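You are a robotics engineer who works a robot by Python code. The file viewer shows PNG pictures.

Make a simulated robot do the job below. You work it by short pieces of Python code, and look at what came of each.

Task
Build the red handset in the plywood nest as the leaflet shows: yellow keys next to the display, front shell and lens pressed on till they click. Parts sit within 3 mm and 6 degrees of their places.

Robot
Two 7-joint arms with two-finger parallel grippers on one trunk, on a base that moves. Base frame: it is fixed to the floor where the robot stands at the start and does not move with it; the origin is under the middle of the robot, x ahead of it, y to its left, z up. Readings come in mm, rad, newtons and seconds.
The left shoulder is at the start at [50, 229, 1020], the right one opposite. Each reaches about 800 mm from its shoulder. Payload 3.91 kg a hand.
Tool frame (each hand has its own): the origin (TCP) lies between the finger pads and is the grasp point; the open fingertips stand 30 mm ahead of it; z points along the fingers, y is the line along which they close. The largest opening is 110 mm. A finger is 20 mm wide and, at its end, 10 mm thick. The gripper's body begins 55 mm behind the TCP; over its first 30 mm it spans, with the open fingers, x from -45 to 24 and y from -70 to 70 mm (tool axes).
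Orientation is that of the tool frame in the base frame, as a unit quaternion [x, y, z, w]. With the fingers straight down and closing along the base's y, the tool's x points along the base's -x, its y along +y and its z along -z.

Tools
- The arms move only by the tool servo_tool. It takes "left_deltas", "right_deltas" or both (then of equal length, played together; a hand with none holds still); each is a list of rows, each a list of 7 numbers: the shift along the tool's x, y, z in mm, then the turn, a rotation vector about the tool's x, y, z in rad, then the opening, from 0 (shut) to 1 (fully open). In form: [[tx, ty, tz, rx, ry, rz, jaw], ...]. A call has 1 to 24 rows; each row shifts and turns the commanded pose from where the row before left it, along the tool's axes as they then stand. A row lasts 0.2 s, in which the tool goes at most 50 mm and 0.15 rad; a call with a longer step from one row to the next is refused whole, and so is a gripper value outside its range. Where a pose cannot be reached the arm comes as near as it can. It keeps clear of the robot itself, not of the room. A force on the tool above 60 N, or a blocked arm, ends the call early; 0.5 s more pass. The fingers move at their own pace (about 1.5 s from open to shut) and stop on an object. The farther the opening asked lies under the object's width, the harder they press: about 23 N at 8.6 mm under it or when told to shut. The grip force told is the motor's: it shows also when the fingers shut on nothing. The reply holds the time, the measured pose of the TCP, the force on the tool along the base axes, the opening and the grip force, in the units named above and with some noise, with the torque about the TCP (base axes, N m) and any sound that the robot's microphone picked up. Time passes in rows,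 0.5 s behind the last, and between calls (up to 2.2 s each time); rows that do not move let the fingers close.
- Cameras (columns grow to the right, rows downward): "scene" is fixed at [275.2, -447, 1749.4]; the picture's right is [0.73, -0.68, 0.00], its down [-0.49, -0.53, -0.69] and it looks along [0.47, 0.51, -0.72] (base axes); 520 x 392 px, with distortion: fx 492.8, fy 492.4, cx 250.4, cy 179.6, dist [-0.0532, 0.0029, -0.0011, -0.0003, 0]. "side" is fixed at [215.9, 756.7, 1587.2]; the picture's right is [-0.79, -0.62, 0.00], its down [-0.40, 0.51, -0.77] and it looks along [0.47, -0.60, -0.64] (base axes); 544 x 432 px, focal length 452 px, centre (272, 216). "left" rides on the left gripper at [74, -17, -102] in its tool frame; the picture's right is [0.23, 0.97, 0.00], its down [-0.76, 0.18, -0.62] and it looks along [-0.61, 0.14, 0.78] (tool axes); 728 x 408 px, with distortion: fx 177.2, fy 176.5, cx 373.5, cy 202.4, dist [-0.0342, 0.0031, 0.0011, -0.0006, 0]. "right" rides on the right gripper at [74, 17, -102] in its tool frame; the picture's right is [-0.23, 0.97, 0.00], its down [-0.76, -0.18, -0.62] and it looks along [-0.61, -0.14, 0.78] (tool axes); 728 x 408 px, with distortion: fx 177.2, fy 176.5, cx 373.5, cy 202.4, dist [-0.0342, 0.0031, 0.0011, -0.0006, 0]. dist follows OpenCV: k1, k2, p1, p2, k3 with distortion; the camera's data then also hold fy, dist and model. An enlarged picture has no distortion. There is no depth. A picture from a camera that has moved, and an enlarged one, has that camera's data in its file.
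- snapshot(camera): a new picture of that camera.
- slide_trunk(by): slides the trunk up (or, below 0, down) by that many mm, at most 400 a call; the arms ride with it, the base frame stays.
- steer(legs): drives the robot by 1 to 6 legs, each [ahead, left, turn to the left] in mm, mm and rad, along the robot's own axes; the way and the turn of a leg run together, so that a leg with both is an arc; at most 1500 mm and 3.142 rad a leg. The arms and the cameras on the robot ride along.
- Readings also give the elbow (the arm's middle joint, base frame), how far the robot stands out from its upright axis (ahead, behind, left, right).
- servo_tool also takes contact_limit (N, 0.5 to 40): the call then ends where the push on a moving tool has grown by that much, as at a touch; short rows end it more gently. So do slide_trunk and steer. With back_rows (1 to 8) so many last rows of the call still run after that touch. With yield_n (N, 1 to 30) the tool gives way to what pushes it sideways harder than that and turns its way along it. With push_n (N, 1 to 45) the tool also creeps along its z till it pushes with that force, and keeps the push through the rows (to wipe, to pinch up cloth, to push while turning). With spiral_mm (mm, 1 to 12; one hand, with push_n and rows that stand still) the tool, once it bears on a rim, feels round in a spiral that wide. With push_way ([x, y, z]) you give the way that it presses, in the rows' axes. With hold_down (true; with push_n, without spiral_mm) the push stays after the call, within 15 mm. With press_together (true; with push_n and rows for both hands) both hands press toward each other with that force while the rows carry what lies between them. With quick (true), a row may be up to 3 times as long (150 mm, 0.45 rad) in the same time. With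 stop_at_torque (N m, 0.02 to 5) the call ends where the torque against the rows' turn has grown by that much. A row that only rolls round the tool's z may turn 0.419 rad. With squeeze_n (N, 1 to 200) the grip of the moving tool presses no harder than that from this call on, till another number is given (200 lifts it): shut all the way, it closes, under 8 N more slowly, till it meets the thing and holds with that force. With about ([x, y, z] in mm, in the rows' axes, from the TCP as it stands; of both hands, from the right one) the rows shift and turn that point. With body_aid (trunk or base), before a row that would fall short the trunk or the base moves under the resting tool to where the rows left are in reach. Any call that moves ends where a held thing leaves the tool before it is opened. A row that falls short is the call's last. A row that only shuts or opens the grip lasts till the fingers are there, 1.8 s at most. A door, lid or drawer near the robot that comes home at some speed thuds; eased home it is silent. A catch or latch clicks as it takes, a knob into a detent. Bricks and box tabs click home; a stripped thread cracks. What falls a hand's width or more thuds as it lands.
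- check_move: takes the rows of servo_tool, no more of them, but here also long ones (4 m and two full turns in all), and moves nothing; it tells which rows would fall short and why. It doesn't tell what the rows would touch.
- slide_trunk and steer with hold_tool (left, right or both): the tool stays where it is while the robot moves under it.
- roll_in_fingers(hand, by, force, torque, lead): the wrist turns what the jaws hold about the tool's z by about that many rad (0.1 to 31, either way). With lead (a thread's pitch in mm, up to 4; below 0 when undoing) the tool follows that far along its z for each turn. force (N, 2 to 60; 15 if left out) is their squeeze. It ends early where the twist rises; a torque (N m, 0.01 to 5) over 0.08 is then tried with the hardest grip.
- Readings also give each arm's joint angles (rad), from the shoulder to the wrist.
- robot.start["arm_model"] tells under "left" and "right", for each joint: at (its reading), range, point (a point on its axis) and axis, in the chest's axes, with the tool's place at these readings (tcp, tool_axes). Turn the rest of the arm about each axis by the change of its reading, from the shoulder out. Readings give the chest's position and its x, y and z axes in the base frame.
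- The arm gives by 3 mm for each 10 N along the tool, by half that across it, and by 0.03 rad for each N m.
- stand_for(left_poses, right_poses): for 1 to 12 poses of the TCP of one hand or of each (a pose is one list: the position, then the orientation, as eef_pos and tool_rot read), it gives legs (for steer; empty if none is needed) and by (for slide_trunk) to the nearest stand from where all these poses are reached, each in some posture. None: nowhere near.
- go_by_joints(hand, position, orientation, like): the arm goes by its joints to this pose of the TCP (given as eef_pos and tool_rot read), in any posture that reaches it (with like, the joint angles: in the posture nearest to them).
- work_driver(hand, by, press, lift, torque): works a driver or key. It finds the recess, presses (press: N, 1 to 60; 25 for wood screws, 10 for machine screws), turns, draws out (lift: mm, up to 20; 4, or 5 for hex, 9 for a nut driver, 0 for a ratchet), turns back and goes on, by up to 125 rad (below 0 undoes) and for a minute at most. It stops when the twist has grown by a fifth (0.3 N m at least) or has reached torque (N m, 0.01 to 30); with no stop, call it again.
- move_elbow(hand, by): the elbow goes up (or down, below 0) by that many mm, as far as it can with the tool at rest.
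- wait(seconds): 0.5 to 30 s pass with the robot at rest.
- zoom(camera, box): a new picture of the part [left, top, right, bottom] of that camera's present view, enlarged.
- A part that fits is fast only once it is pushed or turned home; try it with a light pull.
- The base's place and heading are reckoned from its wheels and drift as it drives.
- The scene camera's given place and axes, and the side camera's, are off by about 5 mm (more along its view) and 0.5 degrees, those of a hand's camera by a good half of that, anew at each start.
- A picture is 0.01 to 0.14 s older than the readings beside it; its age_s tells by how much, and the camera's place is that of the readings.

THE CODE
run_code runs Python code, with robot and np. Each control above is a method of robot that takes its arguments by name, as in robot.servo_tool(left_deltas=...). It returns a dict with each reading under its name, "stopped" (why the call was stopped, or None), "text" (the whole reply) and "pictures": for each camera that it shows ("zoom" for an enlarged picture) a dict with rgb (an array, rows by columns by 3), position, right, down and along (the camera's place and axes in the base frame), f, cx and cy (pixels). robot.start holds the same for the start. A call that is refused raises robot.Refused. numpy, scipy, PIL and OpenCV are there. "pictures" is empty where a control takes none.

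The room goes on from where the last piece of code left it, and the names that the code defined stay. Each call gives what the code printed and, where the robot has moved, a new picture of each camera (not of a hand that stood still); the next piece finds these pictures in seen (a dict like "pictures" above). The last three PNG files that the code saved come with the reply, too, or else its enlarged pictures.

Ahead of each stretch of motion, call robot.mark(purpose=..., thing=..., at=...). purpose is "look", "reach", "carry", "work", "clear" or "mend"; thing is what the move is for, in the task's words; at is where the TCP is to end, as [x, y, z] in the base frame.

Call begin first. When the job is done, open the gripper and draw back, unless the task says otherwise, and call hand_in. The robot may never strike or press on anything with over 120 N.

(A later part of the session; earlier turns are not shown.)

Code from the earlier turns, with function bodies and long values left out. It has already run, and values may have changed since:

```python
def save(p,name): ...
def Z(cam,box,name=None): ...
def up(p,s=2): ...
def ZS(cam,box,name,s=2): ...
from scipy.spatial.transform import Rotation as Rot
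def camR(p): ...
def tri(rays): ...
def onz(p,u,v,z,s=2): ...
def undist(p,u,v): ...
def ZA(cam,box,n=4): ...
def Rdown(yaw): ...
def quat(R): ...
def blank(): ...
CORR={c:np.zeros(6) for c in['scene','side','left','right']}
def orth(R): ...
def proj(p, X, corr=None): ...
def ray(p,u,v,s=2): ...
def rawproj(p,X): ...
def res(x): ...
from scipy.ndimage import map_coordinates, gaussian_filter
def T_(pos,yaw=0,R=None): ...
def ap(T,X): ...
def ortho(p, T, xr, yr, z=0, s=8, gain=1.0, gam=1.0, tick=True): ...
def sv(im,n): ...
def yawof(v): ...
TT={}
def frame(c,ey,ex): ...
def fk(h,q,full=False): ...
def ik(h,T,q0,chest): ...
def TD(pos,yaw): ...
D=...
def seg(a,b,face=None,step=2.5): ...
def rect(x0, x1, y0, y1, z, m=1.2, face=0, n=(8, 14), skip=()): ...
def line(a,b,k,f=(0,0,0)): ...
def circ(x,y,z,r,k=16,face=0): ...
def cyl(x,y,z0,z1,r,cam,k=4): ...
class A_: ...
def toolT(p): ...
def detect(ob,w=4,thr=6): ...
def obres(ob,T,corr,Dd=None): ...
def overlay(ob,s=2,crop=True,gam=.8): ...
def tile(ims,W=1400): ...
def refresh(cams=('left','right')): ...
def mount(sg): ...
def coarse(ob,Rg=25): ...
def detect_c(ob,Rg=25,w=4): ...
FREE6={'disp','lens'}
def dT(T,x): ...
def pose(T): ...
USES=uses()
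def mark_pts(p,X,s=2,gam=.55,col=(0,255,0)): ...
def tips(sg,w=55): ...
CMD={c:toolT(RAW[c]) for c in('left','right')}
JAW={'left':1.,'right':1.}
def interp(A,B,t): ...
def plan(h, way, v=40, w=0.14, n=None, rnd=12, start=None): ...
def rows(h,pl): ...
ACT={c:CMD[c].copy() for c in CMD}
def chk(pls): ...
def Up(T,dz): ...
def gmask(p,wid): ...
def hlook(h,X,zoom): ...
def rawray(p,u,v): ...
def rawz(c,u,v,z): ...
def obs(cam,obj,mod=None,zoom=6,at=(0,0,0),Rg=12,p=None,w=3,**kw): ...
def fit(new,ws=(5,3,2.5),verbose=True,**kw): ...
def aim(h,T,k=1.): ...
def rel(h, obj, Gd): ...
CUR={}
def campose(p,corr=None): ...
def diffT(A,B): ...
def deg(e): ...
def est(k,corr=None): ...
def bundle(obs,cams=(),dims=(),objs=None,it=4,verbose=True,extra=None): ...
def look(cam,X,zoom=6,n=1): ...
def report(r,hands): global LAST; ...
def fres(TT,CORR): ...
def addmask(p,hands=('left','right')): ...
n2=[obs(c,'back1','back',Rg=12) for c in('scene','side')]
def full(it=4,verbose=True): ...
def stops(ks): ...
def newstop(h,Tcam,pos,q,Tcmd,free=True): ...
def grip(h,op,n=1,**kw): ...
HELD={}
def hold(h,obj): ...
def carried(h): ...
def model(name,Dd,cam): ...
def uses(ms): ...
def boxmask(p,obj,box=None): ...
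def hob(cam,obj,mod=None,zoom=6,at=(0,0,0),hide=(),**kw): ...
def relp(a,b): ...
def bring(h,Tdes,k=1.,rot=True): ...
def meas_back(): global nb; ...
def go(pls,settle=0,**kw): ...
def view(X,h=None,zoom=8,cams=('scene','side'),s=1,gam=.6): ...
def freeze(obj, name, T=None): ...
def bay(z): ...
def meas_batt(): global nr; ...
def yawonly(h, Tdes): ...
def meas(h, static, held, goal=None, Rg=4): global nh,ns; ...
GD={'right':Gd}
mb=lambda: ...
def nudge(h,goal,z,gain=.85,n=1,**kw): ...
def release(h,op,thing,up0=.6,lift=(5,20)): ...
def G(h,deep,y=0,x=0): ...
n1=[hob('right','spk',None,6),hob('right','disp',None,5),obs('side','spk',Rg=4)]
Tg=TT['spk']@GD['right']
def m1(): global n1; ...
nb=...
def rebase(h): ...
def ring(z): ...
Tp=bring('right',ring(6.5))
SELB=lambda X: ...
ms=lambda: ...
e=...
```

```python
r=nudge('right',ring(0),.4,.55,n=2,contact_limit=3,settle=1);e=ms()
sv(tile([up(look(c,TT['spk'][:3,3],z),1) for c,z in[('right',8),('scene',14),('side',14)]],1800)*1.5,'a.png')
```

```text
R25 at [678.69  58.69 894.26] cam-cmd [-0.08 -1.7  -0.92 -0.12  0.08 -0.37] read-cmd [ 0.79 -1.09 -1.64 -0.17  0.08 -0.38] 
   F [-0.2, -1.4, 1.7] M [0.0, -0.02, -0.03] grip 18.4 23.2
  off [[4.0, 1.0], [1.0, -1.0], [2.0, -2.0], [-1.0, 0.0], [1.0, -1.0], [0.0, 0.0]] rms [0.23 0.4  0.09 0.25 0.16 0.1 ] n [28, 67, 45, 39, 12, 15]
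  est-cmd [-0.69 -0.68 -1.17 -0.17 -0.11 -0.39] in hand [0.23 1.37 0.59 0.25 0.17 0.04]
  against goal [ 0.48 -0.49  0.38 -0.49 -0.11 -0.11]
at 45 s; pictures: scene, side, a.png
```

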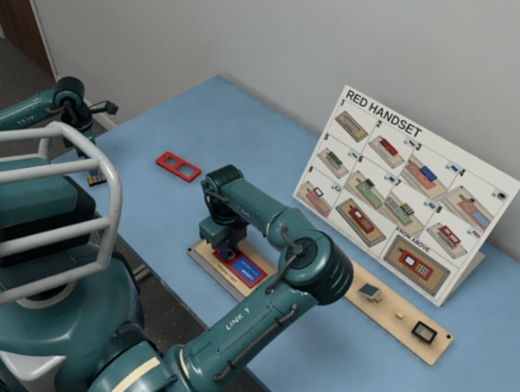

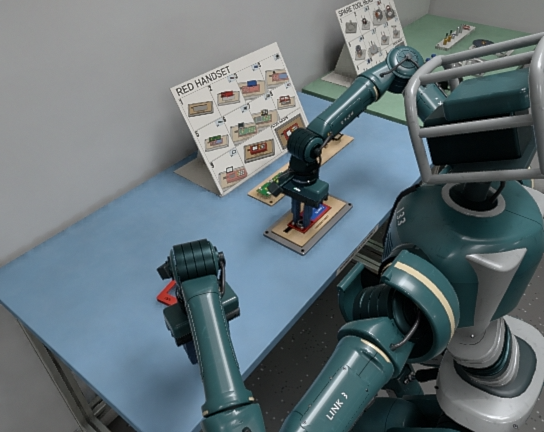

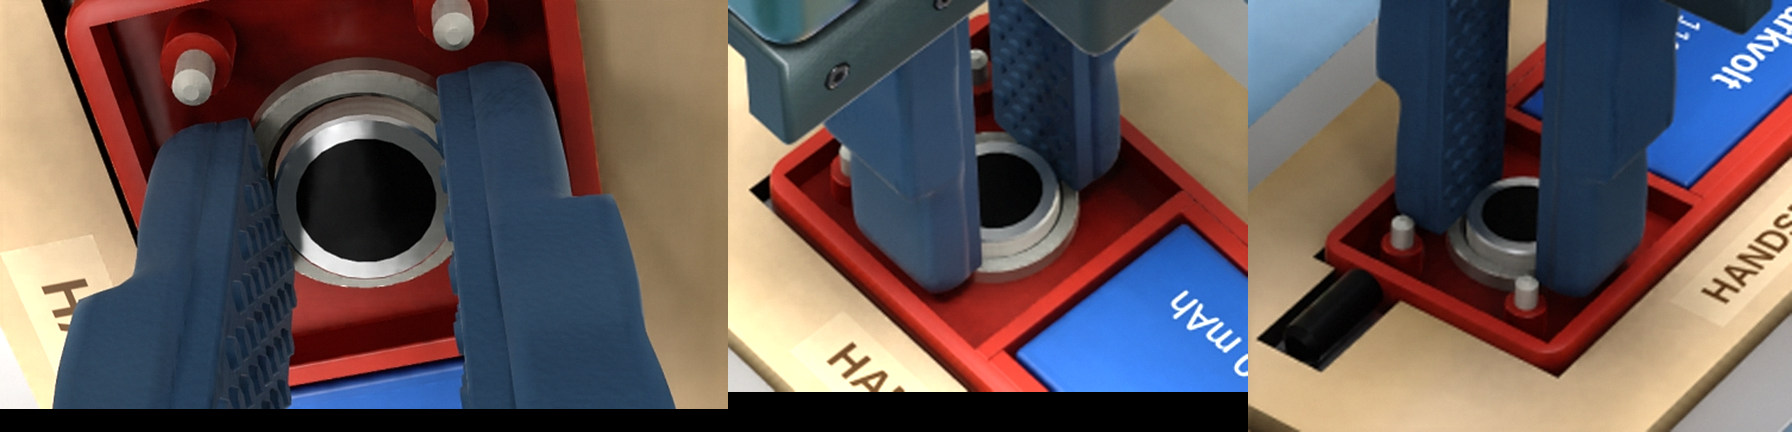

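```python
r=release('right',22.3,'speaker',.8,(3,10,22))
GD['right']=G('right',3.8,0);Tg=TT['board']@GD['right'];rebase('right')
robot.mark(purpose='reach',thing='circuit board',at=Tg[:3,3].tolist())
Tc=aim('right',Tg)
r=go({'right':plan('right',[(Up(interp(CMD['right'],Tc,.2),16),36),(Up(Tc,34),56),(Up(Tc,14),56)],v=30)},settle=1)
def m1(obj='board',fixed=('side',),zoom=3,extra=lambda:[hob('right','nest','ply',3,(45,60,0))],objs=None,h='right'):
    global n1
    n1=[hob(h,obj,None,zoom)]+[obs(c,obj,Rg=4) for c in fixed]+extra()
    fit(n1,cams=[CUR[h]],objs=[obj] if objs is None else objs,ws=(3,2.5),verbose=False);e=rel(h,obj,GD[h]);print('  ',[o['off'].tolist() for o in n1],np.array([o['rms'] for o in n1]),pose(TT[obj]),'\n   hand against grasp',e);return e
e=m1()
sv(tile(view(TT['back'][:3,3],None,7)+[overlay(n1[0],1,False)]+view(TT['board'][:3,3],'right',7,('side',)),1460),'a.png')
```

```text
R26 at [678.45  59.03 917.65] cam-cmd [-0.32 -1.27  0.36  0.12 -0.33 -0.42] read-cmd [ 0.09 -0.19 -1.74  0.24 -0.16 -0.3 ] 
   F [-0.4, 0.4, 0.7] M [-0.03, 0.0, 0.01] grip 22.6 0.1
R27 at [827.44 -31.04 908.91] cam-cmd [-0.01 -1.06  0.7   0.03  0.23 -0.08] read-cmd [-0.73 -1.1   0.88  0.01  0.24 -0.16] 
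   F [0.4, 0.5, -0.5] M [-0.01, -0.01, -0.01] grip 55.9 0.0
   [[-2.0, 0.0], [0.0, 0.0], [7.0, 11.0]] [0.06 0.12 0.02] [827.54 -30.35 866.76   0.     0.     0.83] 
   hand against grasp [ 0.3  -0.92 14.32 -0.18  0.42  0.14]
at 49 s; pictures: scene, right, side, a.png
```

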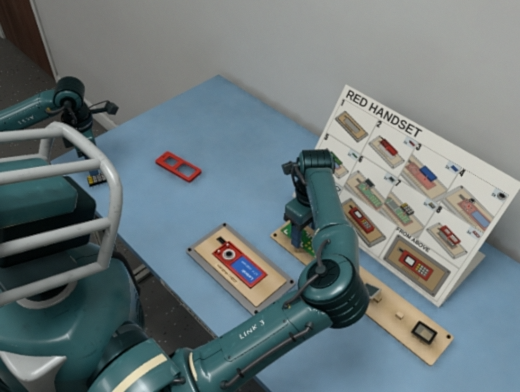

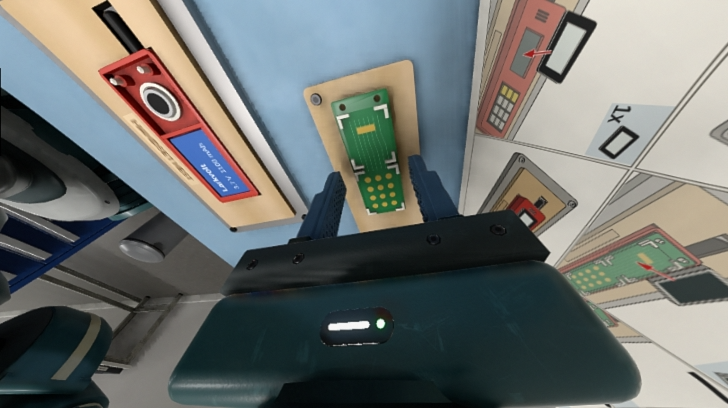

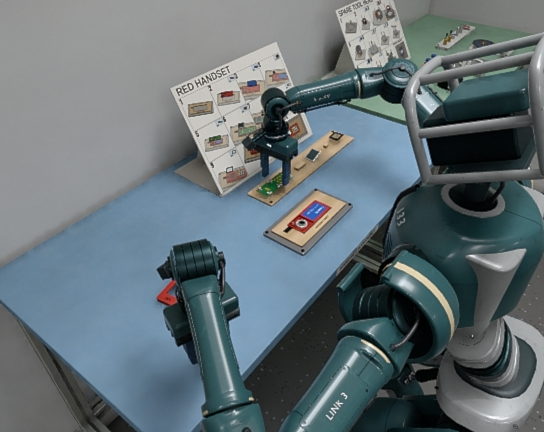

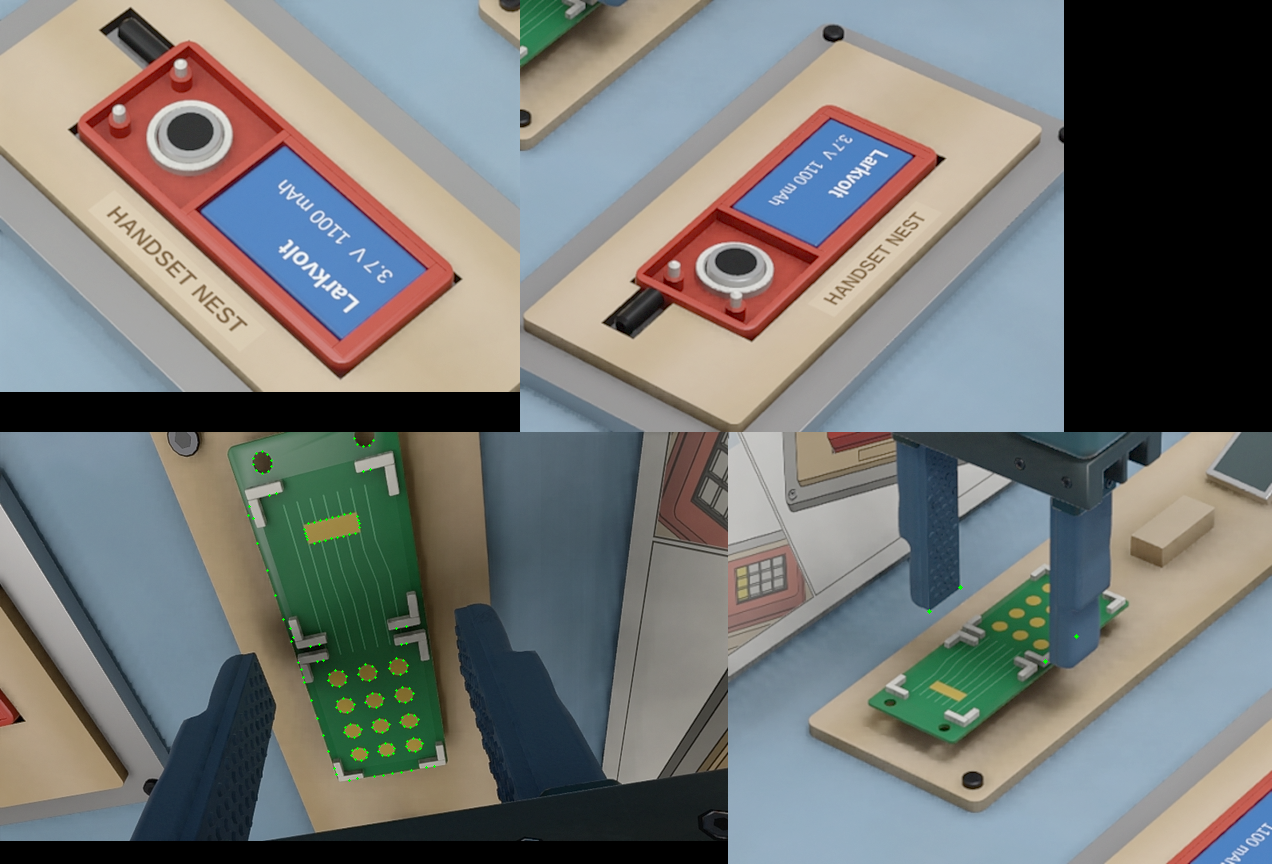

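```python
def fitback(sel=SELB):
    global nb
    nb=[obs(c,'back','backin',Rg=3,sel=sel) for c in('scene','side')];fit(nb,ws=(2.5,),verbose=False);print('back in nest',relp('back','nest'),[round(o['rms'],2) for o in nb])
def fitpart(obj,mod=None,cams=('scene','side'),ref='back',zoom=8,Rg=4,**kw):
    global n2
    n2=[obs(c,obj,mod,zoom=zoom,Rg=Rg,**kw) for c in cams];fit(n2,ws=(3,2.5),verbose=False);print(obj,'in',ref,relp(obj,ref),np.array([o['rms'] for o in n2]))
fitback();TT['spk']=ring(-1);fitpart('spk',sel=lambda X:X[:,2]>-.1)
TT['batt']=bay(-1.2);fitpart('batt',sel=lambda X:X[:,2]>-1)
Tg=TT['board']@GD['right']
r=go({'right':plan('right',[(aim('right',Tg),None)],n=3)},settle=1);e=m1()
if abs(e[2])<1.5 and max(abs(e[:2]))<2.5:
    A=Up(CMD['right'],-e[2]*.7 if abs(e[2])>.5 else 0)
    r=go({'right':[(A,49/110),(A,0)]});e=m1()
sv(tile([overlay(n1[0],1,False)]+view(TT['board'][:3,3],'right',10,('side',)),1460),'a.png')
```

```text
back in nest [0.79 0.44 2.87 0.   0.   0.04] [np.float64(0.1), np.float64(0.07)]
spk in back [ 0.   33.52 -0.14  0.    0.    0.  ] [0.09 0.03]
batt in back [  0.37 -22.52  -0.41   0.06   0.03   0.  ] [0.01 0.01]
R28 at [827.62 -29.94 894.44] cam-cmd [ 1.25 -0.89  1.57 -0.15 -0.25  0.08] read-cmd [-0.01 -0.51 -0.3  -0.16 -0.31 -0.02] 
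   F [0.1, 0.1, -0.4] M [0.01, 0.0, -0.03] grip 55.9 0.1
   [[0.0, 0.0], [0.0, 0.0], [3.0, 3.0]] [0.06 0.12 0.02] [827.54 -30.34 866.77   0.     0.     0.82] 
   hand against grasp [ 0.13  0.21  0.07 -0.15 -0.43  0.18]
R29 at [827.63 -29.94 894.38] cam-cmd [ 1.27 -0.88  1.46 -0.15 -0.27  0.08] read-cmd [-0.01 -0.51 -0.3  -0.08 -0.23 -0.02] 
   F [0.7, 0.6, 0.0] M [0.0, 0.0, 0.01] grip 40.9 22.9
  >> None ['left_mean force: [0.26, -0.01, 0.01]', 'right_mean force: [0.19, 0.15, -0.11]']
   [[0.0, 0.0], [-1.0, 0.0], [2.0, 3.0]] [0.06 0.13 0.02] [827.66 -30.35 866.76   0.     0.     0.83] 
   hand against grasp [ 0.07  0.22  0.02 -0.13 -0.43  0.16]
at 51 s; pictures: scene, right, side, a.png
```

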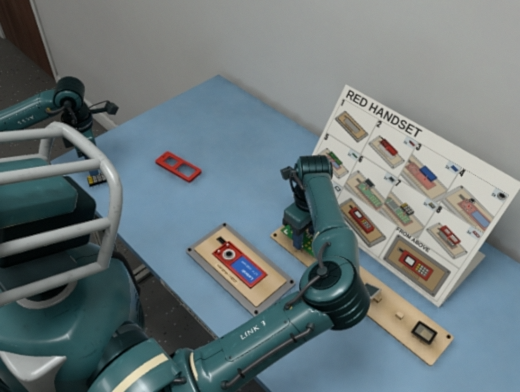

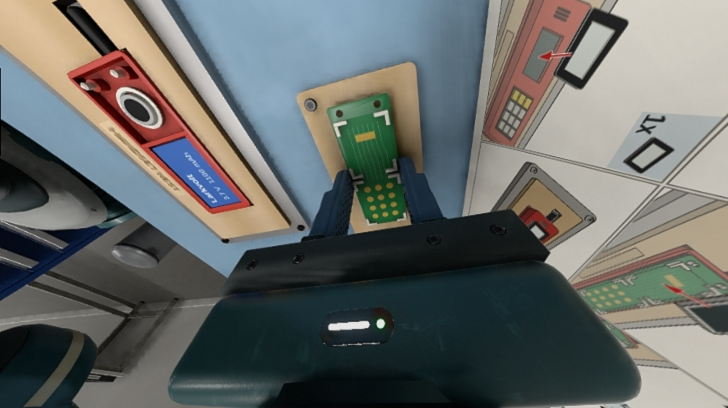

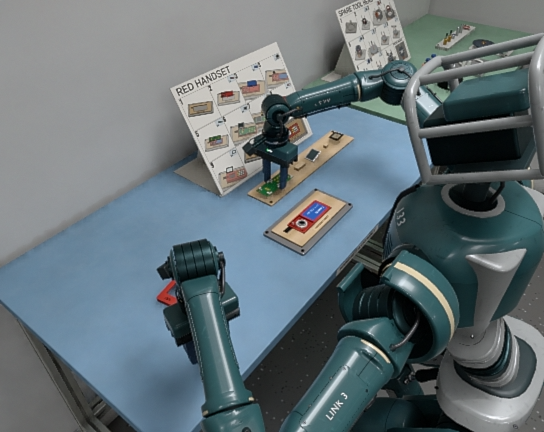

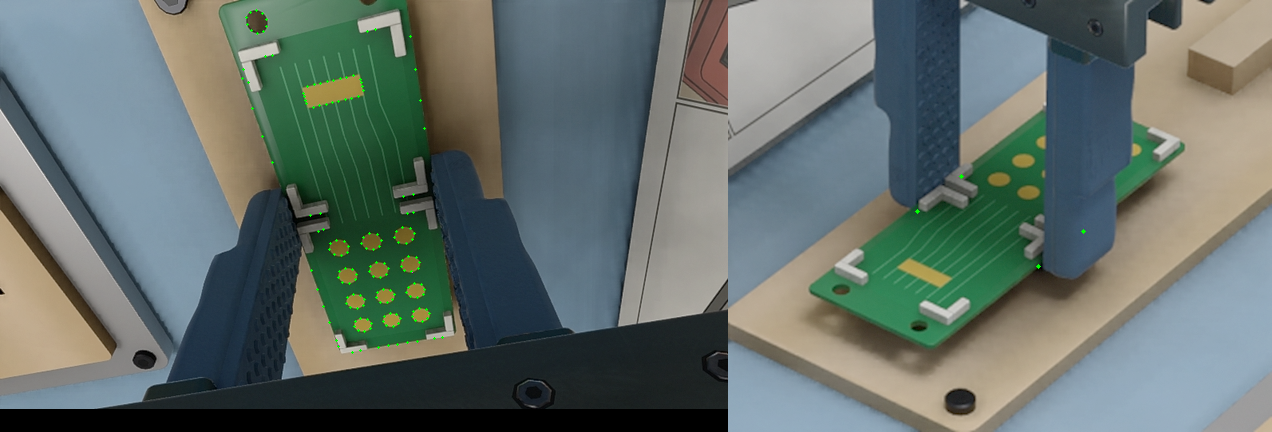

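```python
freeze('board','board0',T_([827.6,-30.4,866.7],.8));hold('right','board');FREE6.add('board');rebase('right')
def bgoal(z): return TT['back']@T_([0,-.1,z])
Tp=bring('right',bgoal(12.5))
robot.mark(purpose='carry',thing='circuit board',at=Up(Tp,-8.5)[:3,3].tolist())
r=go({'right':plan('right',[(Up(CMD['right'],30),None),(Up(Tp,20),None),(Tp,None)],v=24)},settle=1)
def selhide(obj,cam):
    return None
mc=lambda:meas('right',[lambda:hob('right','nest','ply',2.2,(0,50,0),['board']),lambda:hob('right','nest','nest',4,(10,75,0),['board'],sel=lambda X:(X[:,1]>66)&(X[:,2]>-1)),lambda:hob('right','nest','ply',4,(52,107,0),['board'])],[lambda:hob('right','board',None,2.7,(0,10,0),Rg=4),lambda:obs('side','board',Rg=4),lambda:obs('scene','board',Rg=4)],bgoal(0))
def holes():
    X=ap(np.linalg.inv(TT['back'])@TT['board'],[[13,52.5,0],[-13,52.5,0]]);e=X-[[13,D['py'],0],[-13,D['py'],0]];print('  holes over pins',e.ravel());return e
e=mc();holes();sv(tile([overlay(o,1,False) for o in[ns[0]]+nh],1460),'a.png')
```

```text
R30 at [676.84  22.77 904.54] cam-cmd [-2.51 -0.93 -0.71 -0.15 -0.18 -0.05] read-cmd [-2.22 -0.   -1.59 -0.16 -0.31  0.02] 
   F [0.0, 0.6, -0.1] M [0.03, 0.02, 0.01] grip 40.9 23.0
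  off [[2.0, -2.0], [3.0, 0.0], [3.0, -3.0], [0.0, 0.0], [0.0, 1.0], [0.0, 0.0]] rms [0.11 0.1  0.06 0.06 0.12 0.08] n [62, 14, 18, 175, 102, 112]
  est-cmd [-1.98 -0.54 -0.47 -0.14 -0.2  -0.08] in hand [ 0.13  0.19  0.14  0.   -0.31  0.07]
  against goal [-2.02 -0.56 11.91 -0.15 -0.06  0.01]
  holes over pins [-2.03 -0.52 11.79 -2.03 -0.53 11.77]
at 53 s; pictures: scene, right, side, a.png
```

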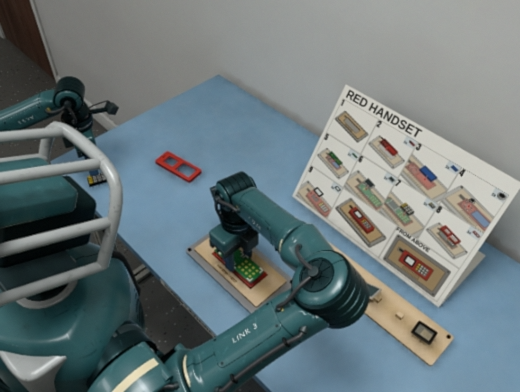

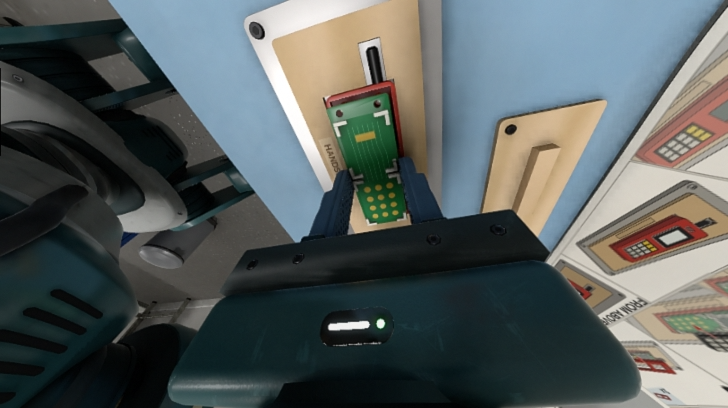

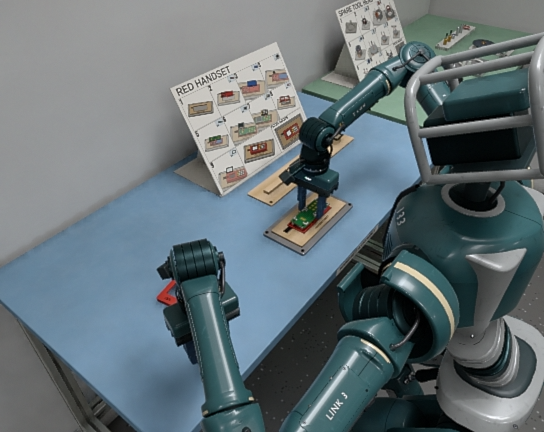

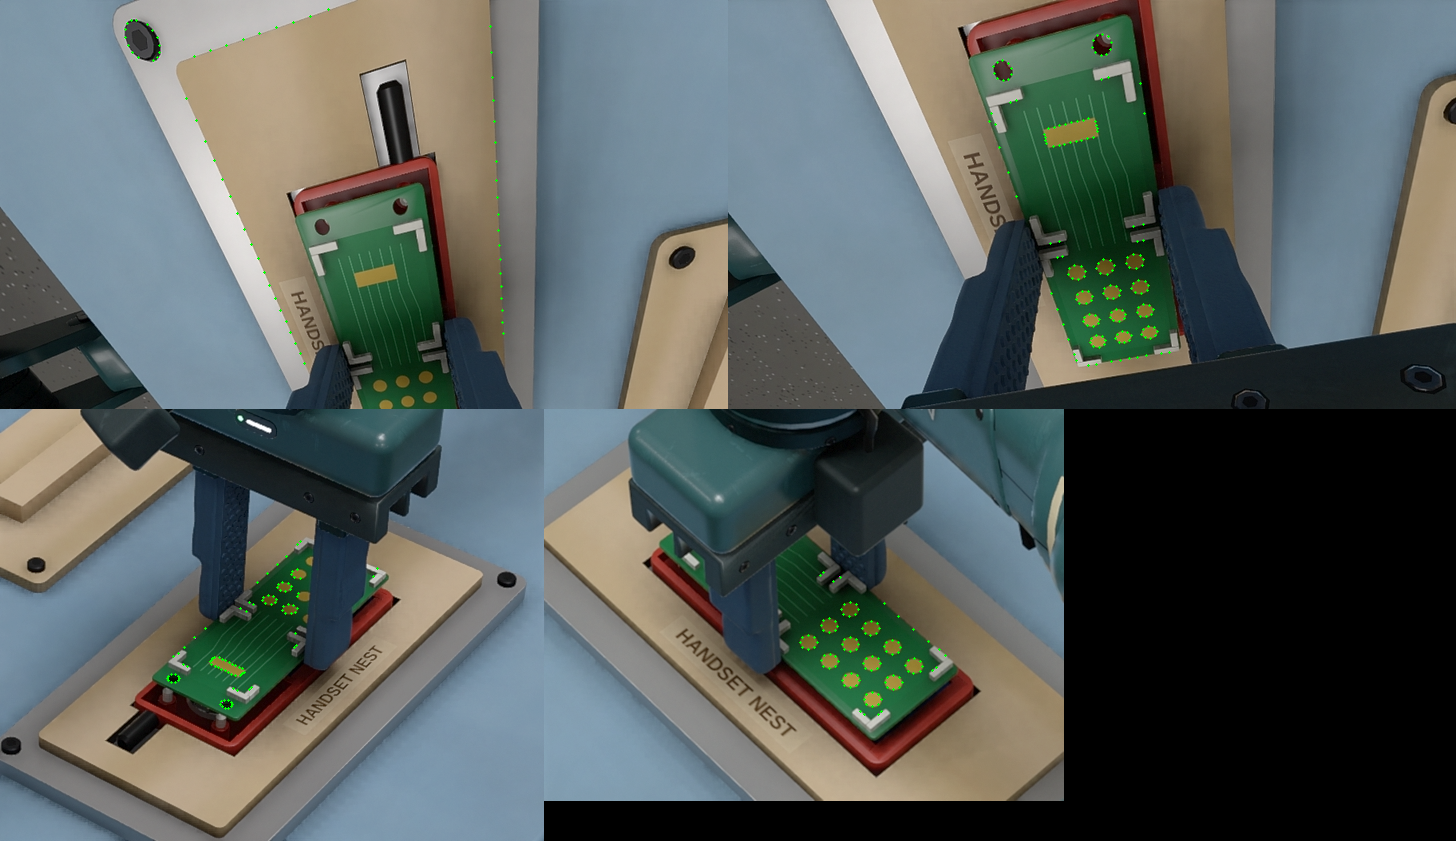

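```python
r=nudge('right',bgoal(0),8.5,.8,n=2,settle=1);e=mc();h_=holes()
sv(tile([up(look(c,ap(TT['board'],[0,52.5,0]),z),1) for c,z in[('right',7),('side',12)]],1800)*1.3,'a.png')
```

```text
R31 at [677.1   24.23 901.57] cam-cmd [-2.53  0.68 -0.53 -0.04 -0.17  0.05] read-cmd [-2.53  0.83 -0.88 -0.08 -0.23  0.03] 
   F [0.3, -0.1, -0.7] M [0.02, -0.04, -0.01] grip 40.9 22.9
  off [[-6.0, -3.0], [-11.0, -2.0], [-10.0, -7.0], [0.0, 0.0], [0.0, -1.0], [0.0, 0.0]] rms [0.08 0.07 0.08 0.07 0.12 0.04] n [61, 14, 17, 173, 102, 112]
  est-cmd [-1.09 -0.18 -0.68 -0.1  -0.21 -0.07] in hand [ 0.2   0.23 -0.04 -0.15 -0.19  0.12]
  against goal [ 0.48  0.3   8.47  0.05 -0.2  -0.03]
  holes over pins [0.51 0.32 8.56 0.51 0.34 8.47]
at 54 s; pictures: scene, right, side, a.png
```

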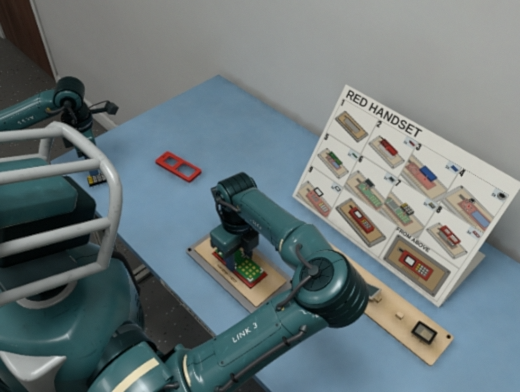

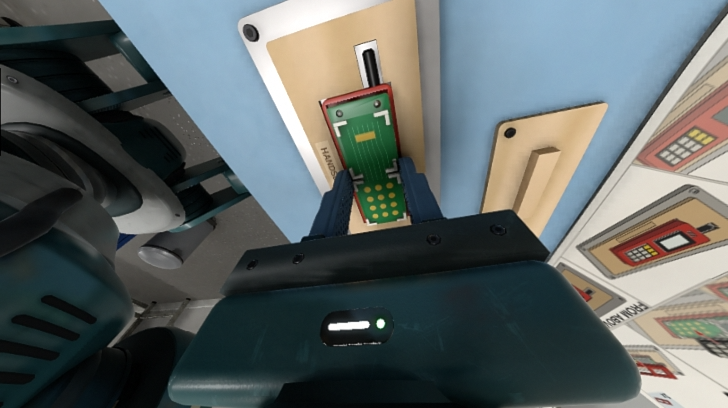

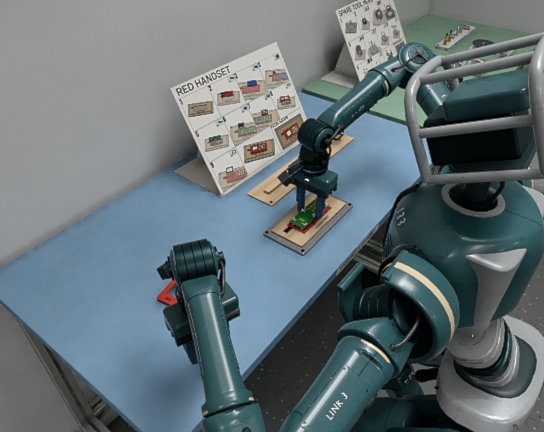

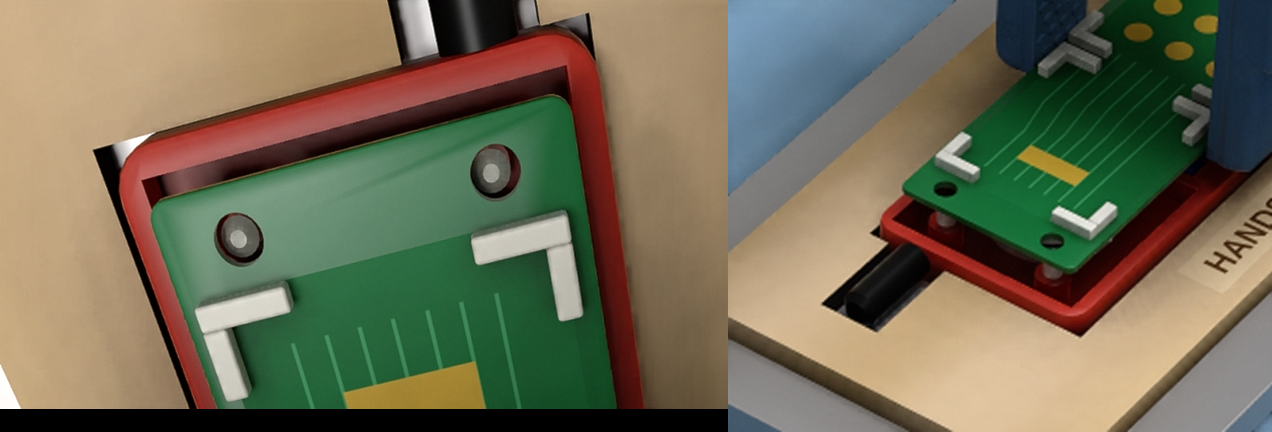

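```python
def descend(h,goal,z,gain=.6,n=3,**kw):
    T=TT[HELD[h][0]];Td=yawonly(h,goal@T_([0,0,z]));Td2=interp(T,Td,gain);Td2[2,3]=Td[2,3];A=bring(h,Td2);dz=CMD[h][2,3]-A[2,3]
    r=go({h:[(Up(A,dz*(1-(i+.6)/(n-.4))),JAW[h]) for i in range(n)]},**kw)
    return r
r=descend('right',bgoal(0),3.8,.6,4,contact_limit=2.5);e=mc();h_=holes()
sv(tile([up(look(c,ap(TT['board'],[0,y,0]),z),1) for c,z,y in[('right',7,52),('side',9,25)]],1800)*1.3,'a.png')
```

```text
R32 at [678.56  23.49 899.49] cam-cmd [-1.83  0.49  2.36 -0.13 -0.14  0.09] read-cmd [-1.35  0.31  1.39 -0.16 -0.31  0.01] 
   F [0.1, -0.2, -0.6] M [0.01, 0.02, 0.0] grip 40.9 22.6
  >> stopped in row 4 (right hand): the force on the tool changed by as much as was asked; the commanded pose now lies on the row's line, as far along as the tool got ["stopped in row 4 (right hand): the force on the tool changed by as much as was asked; the commanded pose now lies on the row's line, as far along as the tool got"]
  off [[0.0, 1.0], [-1.0, 5.0], [-2.0, 1.0], [0.0, 0.0], [0.0, 1.0], [0.0, 0.0]] rms [0.09 0.11 0.05 0.07 0.12 0.06] n [61, 14, 16, 174, 99, 112]
  est-cmd [-0.68  0.31  1.75 -0.12 -0.19 -0.06] in hand [ 0.2   0.2   0.2   0.02 -0.28  0.06]
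  against goal [ 0.57  0.53  5.99 -0.15 -0.08  0.05]
  holes over pins [0.52 0.57 5.87 0.52 0.55 5.83]
at 55 s; pictures: scene, side, a.png
```

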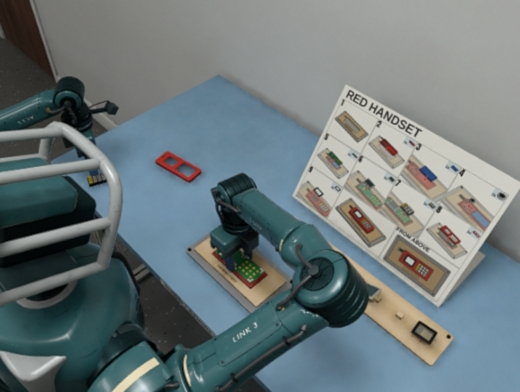

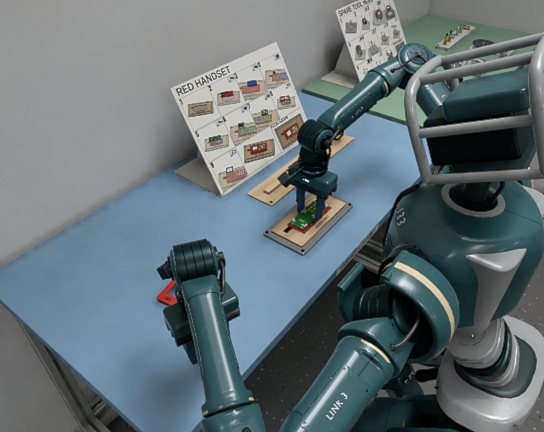

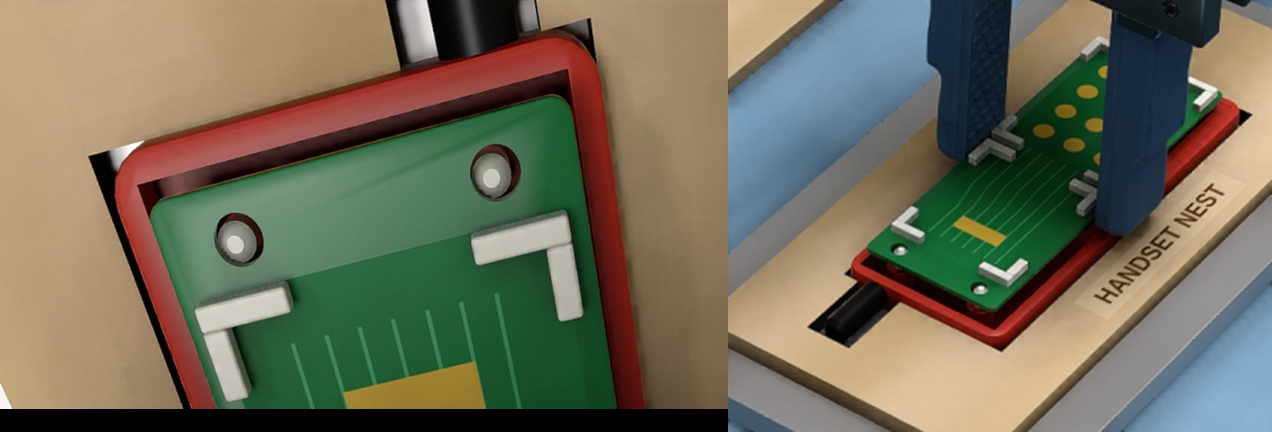

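```python
rebase('right')
r=descend('right',bgoal(0),3.4,.9,3,contact_limit=4);e=mc();h_=holes()
sv(tile([up(look(c,ap(TT['board'],[0,y,0]),z),1) for c,z,y in[('right',7,52),('side',9,25)]],1800)*1.3,'a.png')
```

```text
R33 at [677.84  23.09 897.64] cam-cmd [-0.86  0.23  1.21 -0.15 -0.2   0.12] read-cmd [-0.47 -0.31  0.52 -0.08 -0.23  0.06] 
   F [-1.1, -0.5, 1.3] M [-0.03, 0.04, 0.01] grip 40.9 22.8
  off [[-1.0, 0.0], [-3.0, 3.0], [-3.0, -1.0], [0.0, 0.0], [0.0, 0.0], [0.0, 0.0]] rms [0.1  0.09 0.05 0.07 0.13 0.06] n [60, 14, 15, 175, 102, 112]
  est-cmd [-0.07 -0.16  0.6  -0.07 -0.17 -0.05] in hand [ 0.18  0.23  0.19 -0.03 -0.28  0.1 ]
  against goal [-0.   -0.08  4.02 -0.05 -0.07 -0.02]
  holes over pins [ 0.01 -0.05  3.99  0.01 -0.05  3.96]
at 56 s; pictures: scene, side, a.png
```

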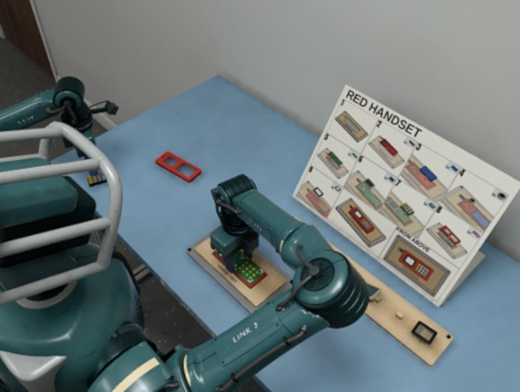

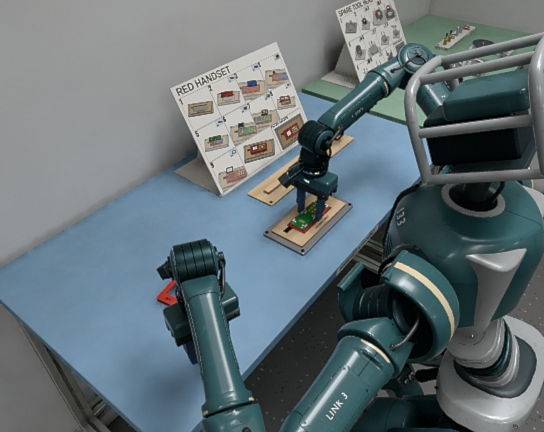

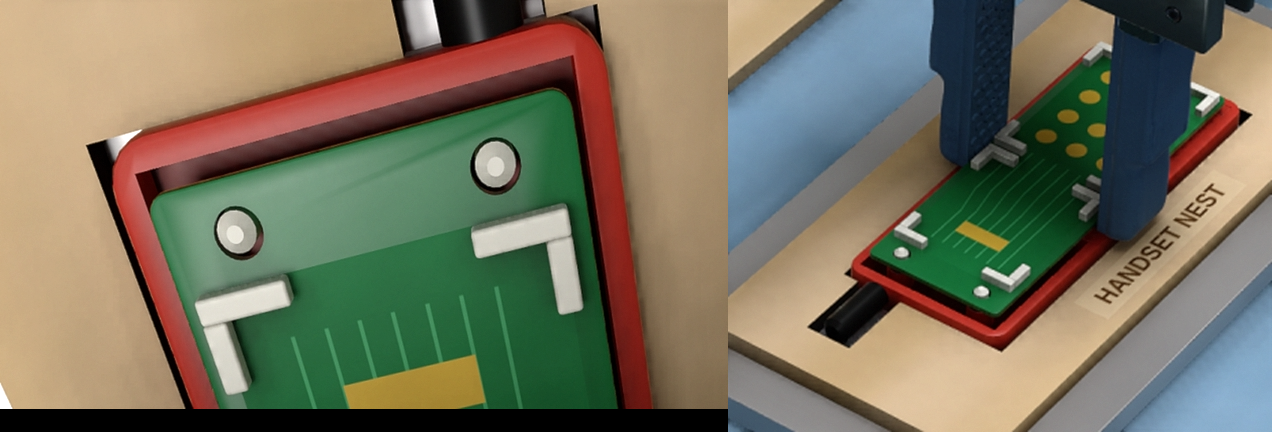

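```python
r=release('right',49,'circuit board',.7,(5,20))
GD['right']=G('right',4.2,0);Tg=TT['disp']@GD['right'];rebase('right')
def Back(T,d): return T@T_([0,0,-d])
Tc=aim('right',Tg)
pl=plan('right',[(Up(interp(CMD['right'],Tc,.15),22),48),(Back(Tc,50),46),(Back(Tc,16),46)],v=34)
c=robot.check_move(right_deltas=rows('right',pl))['text'];print(c)
if 'every row' in c:
    robot.mark(purpose='reach',thing='display',at=Tg[:3,3].tolist())
    r=go({'right':pl},settle=1)
    md1=lambda:m1('disp',zoom=5,extra=lambda:[])
    e=md1()
TT['board']=bgoal(1.6);fitpart('board',zoom=6)
sv(tile(view(TT['back'][:3,3],None,7)+[overlay(n1[0],1,False)]+view(TT['disp'][:3,3],'right',8,('side',)),1460),'a.png')
```

```text
R34 at [677.72  23.46 918.85] cam-cmd [-2.01  0.53  1.42 -0.12 -0.01 -0.05] read-cmd [ 0.23  0.89  1.32 -0.09 -0.07 -0.1 ] 
   F [1.4, -0.6, 0.0] M [-0.02, 0.01, -0.02] grip 48.9 0.0
every row is in reach
R35 at [ 828.29 -191.91  906.27] cam-cmd [-0.18 -1.52 -0.47  0.06  0.12 -0.18] read-cmd [ 0.21 -0.76 -1.02  0.02  0.14 -0.07] 
   F [-0.4, -0.7, 0.3] M [0.03, 0.01, -0.01] grip 46.0 0.1
   [[1.0, 4.0], [-3.0, 4.0]] [0.04 0.14] [ 828.15 -206.99  867.44  -25.87   -0.56   -1.37] 
   hand against grasp [-0.15  0.17 14.52  0.43 -0.07  0.  ]
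board in back [-0.    0.08  1.95  0.02 -0.03  0.12] [0.05 0.1 ]
at 61 s; pictures: scene, right, side, a.png
```

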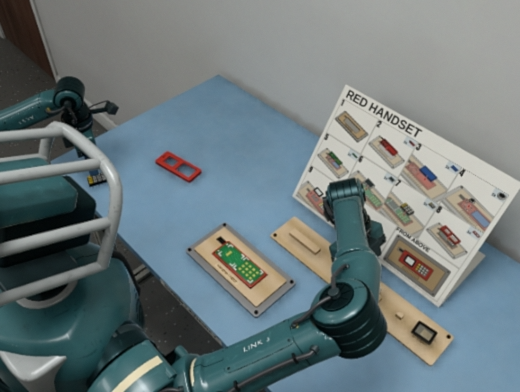

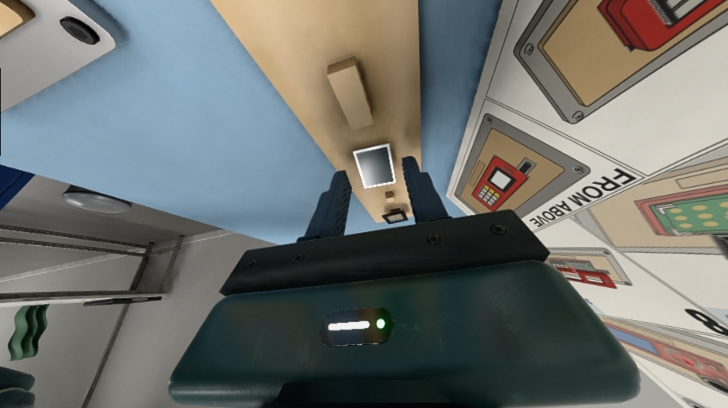

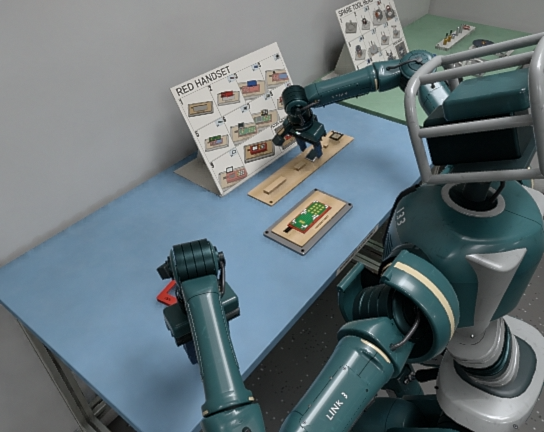

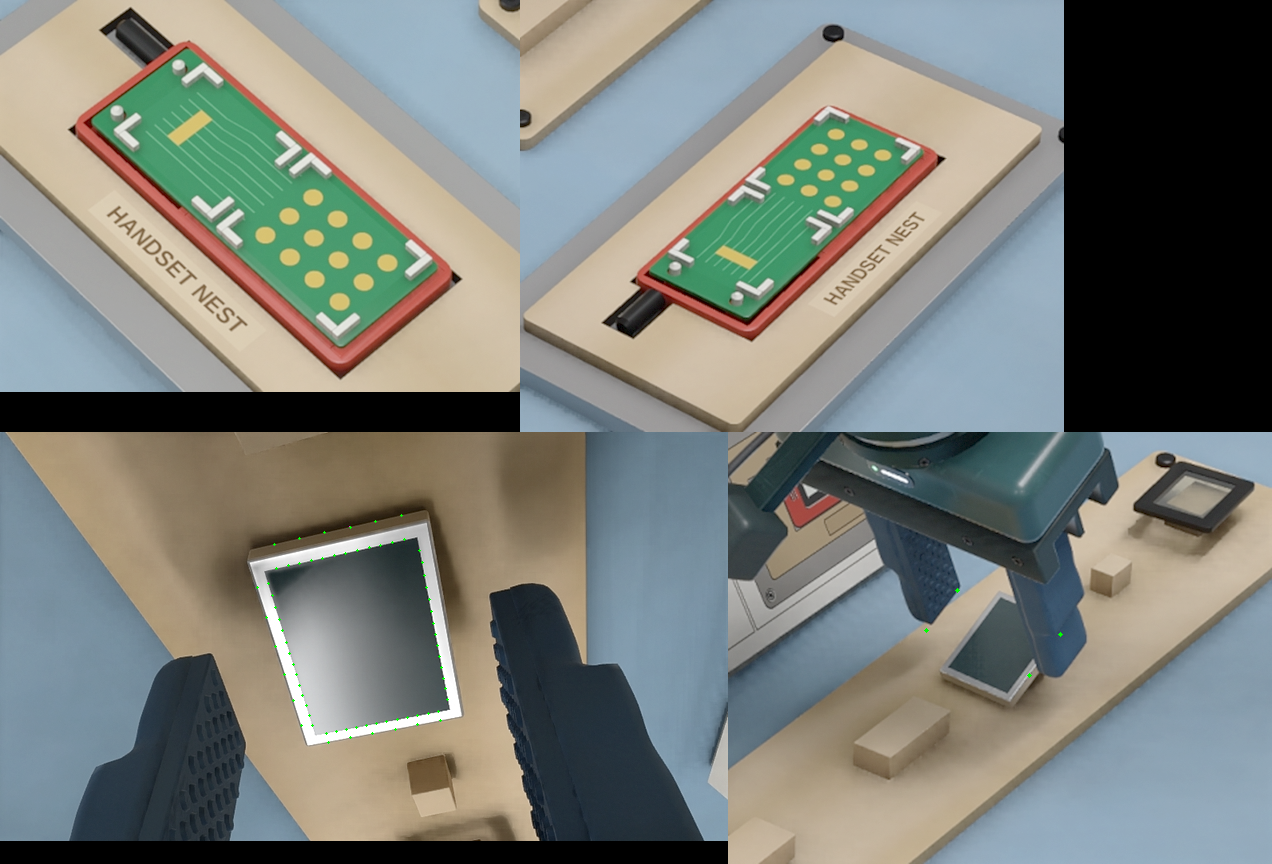

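```python
k=CUR['right'];print(deg(CORR[k]));CORR[k]=np.zeros(6);ACT['right']=est(k)
st=[hob('right','lens',None,6),hob('right','nest','ply',4,(52,-107,-3))];print([o['off'] for o in st])
fit(st,cams=[k],objs=[],ws=(3,2.5))
oh=hob('right','disp',None,6);os_=obs('side','disp',zoom=8,Rg=8);print(oh['off'],os_['off'])
T0=TT['disp'].copy()
fit([oh]);print(rel('right','disp',GD['right']));TT['disp']=T0.copy();detect_c(oh,12,3);fit([oh,os_]);print(rel('right','disp',GD['right']))
sv(tile([overlay(o,2) for o in[oh,os_]+st[:1]]+view(ap(ACT['right'],[0,0,30]),'right',14,('side',)),1460),'a.png')
```

```text
[-0.23  3.24 -1.46  0.04  0.01 -0.01]
[array([0., 4.]), array([-5.,  6.])]
R35 [ 0.14  0.07 -0.85  0.07 -0.07  0.  ] sd [0.15 0.12 0.11 0.05 0.07 0.05]
rms [0.2  0.85]
[5. 3.] [ 4. -5.]
disp [ 828.6  -208.24  867.19  -26.03   -0.78   -1.21] sd [0.04 0.25 0.21 0.32 0.55 0.36] rms [0.04]
[ 0.01 -2.05 14.44  0.63  0.13 -0.07]
disp [ 828.6  -208.26  867.15  -26.11   -0.73   -1.28] sd [0.02 0.06 0.05 0.22 0.26 0.18] rms [0.03 0.14]
[-0.04 -2.11 14.49  0.71  0.05 -0.02]
at 61 s; pictures: a.png
```

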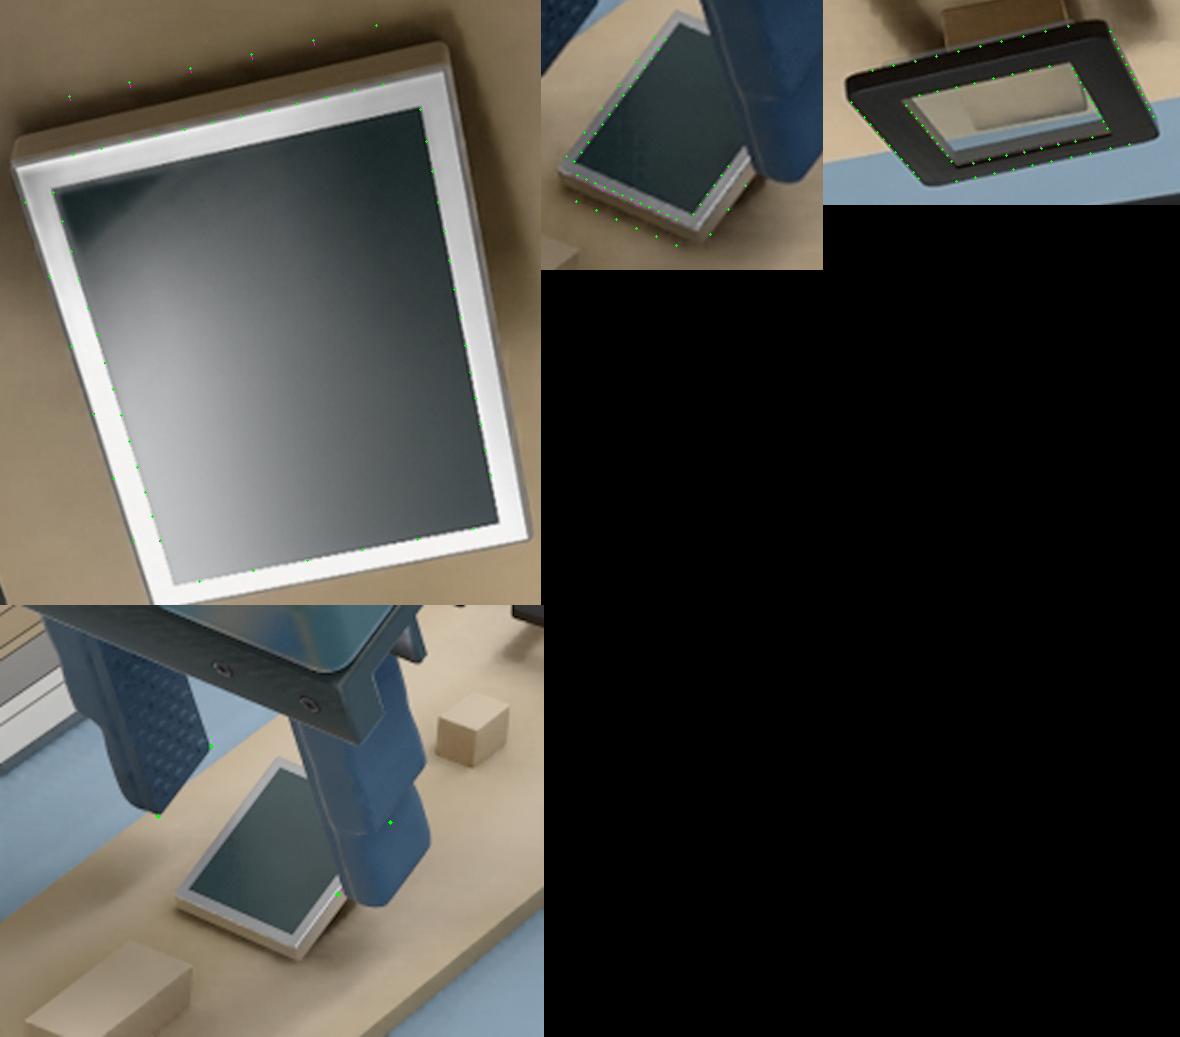

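```python
_model2=model
def model(name,Dd,cam):
    d=A_(Dd)
    if name=='screen': return np.vstack(rect(-d.sw,d.sw,-d.sl,d.sl,0,n=(14,16)))
    return _model2(name,Dd,cam)
USES.update(uses(['screen']))
_coarse=coarse
def coarse(ob,Rg=25):
    if ob['model']!='screen': return _coarse(ob,Rg)
    p=ob['p'];T=TT[ob['obj']];M=model('screen',D,None);X=M[:,:3];n=np.cross(M[:,3:6],[0,0,1.]);n*=np.sign((n*X).sum(1))[:,None]
    a=proj(p,ap(T,X+n*.9));b=proj(p,ap(T,X-n*.9));L=gaussian_filter(np.asarray(p['rgb'],float)[...,0],1.5);H,W=L.shape
    if p.get('mask') is not None:
        ii=np.clip(np.round(a).astype(int),0,[W-1,H-1]);ok=~p['mask'][ii[:,1],ii[:,0]];a=a[ok];b=b[ok]
    best=(-1e9,0,0)
    for dx in range(-Rg,Rg+1):
        for dy in range(-Rg,Rg+1):
            sc=(map_coordinates(L,[a[:,1]+dy,a[:,0]+dx],order=1)-map_coordinates(L,[b[:,1]+dy,b[:,0]+dx],order=1)).sum()
            if sc>best[0]:best=(sc,dx,dy)
    return np.array(best[1:],float)
TT['disp']=T_([828.41,-209.91,868.15],R=Rot.from_euler('xyz',[-25.61,-.8,-1.27],degrees=True).as_matrix());freeze('disp','disp0')
def md1():
    global n1
    n1=[hob('right','disp','screen',5,Rg=14),obs('side','disp','screen',zoom=8,Rg=6),hob('right','lens',None,6,Rg=8)]
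    fit(n1,cams=[CUR['right']],objs=['disp'],ws=(3,2.5),verbose=False);e=rel('right','disp',GD['right']);print('  ',[o['off'].tolist() for o in n1],np.array([o['rms'] for o in n1]),pose(TT['disp']),'\n   hand against grasp',e);return e
e=md1()
Tg=TT['disp']@GD['right'];Tg[:3,:3]=(TT['disp0']@GD['right'])[:3,:3]
if np.linalg.norm(TT['disp'][:3,3]-TT['disp0'][:3,3])<1.2:
    r=go({'right':plan('right',[(aim('right',Tg),None)],n=3)},settle=1);e=md1()
sv(tile([overlay(o,1,False) for o in n1[:2]],1460),'a.png')
```

```text
[[1.0, 0.0], [0.0, 0.0], [0.0, 0.0]] [0.01 0.02 0.19] [ 828.57 -210.28  867.98  -25.82   -0.68   -1.37] 
   hand against grasp [-0.1   0.15 14.38  0.41 -0.    0.04]
R36 at [ 828.08 -197.82  894.04] cam-cmd [-0.64  0.36  0.04 -0.04 -0.11 -0.16] read-cmd [-0.59 -0.66 -0.24 -0.13 -0.22 -0.11] 
   F [0.4, 0.3, 0.0] M [0.0, -0.01, 0.02] grip 46.0 0.1
   [[0.0, 6.0], [0.0, 0.0], [-1.0, 4.0]] [0.02 0.03 0.21] [ 828.48 -210.16  868.08  -25.79   -0.7    -1.34] 
   hand against grasp [-0.21  0.71  1.1   0.01 -0.37 -0.13]
at 62 s; pictures: scene, right, side, a.png
```

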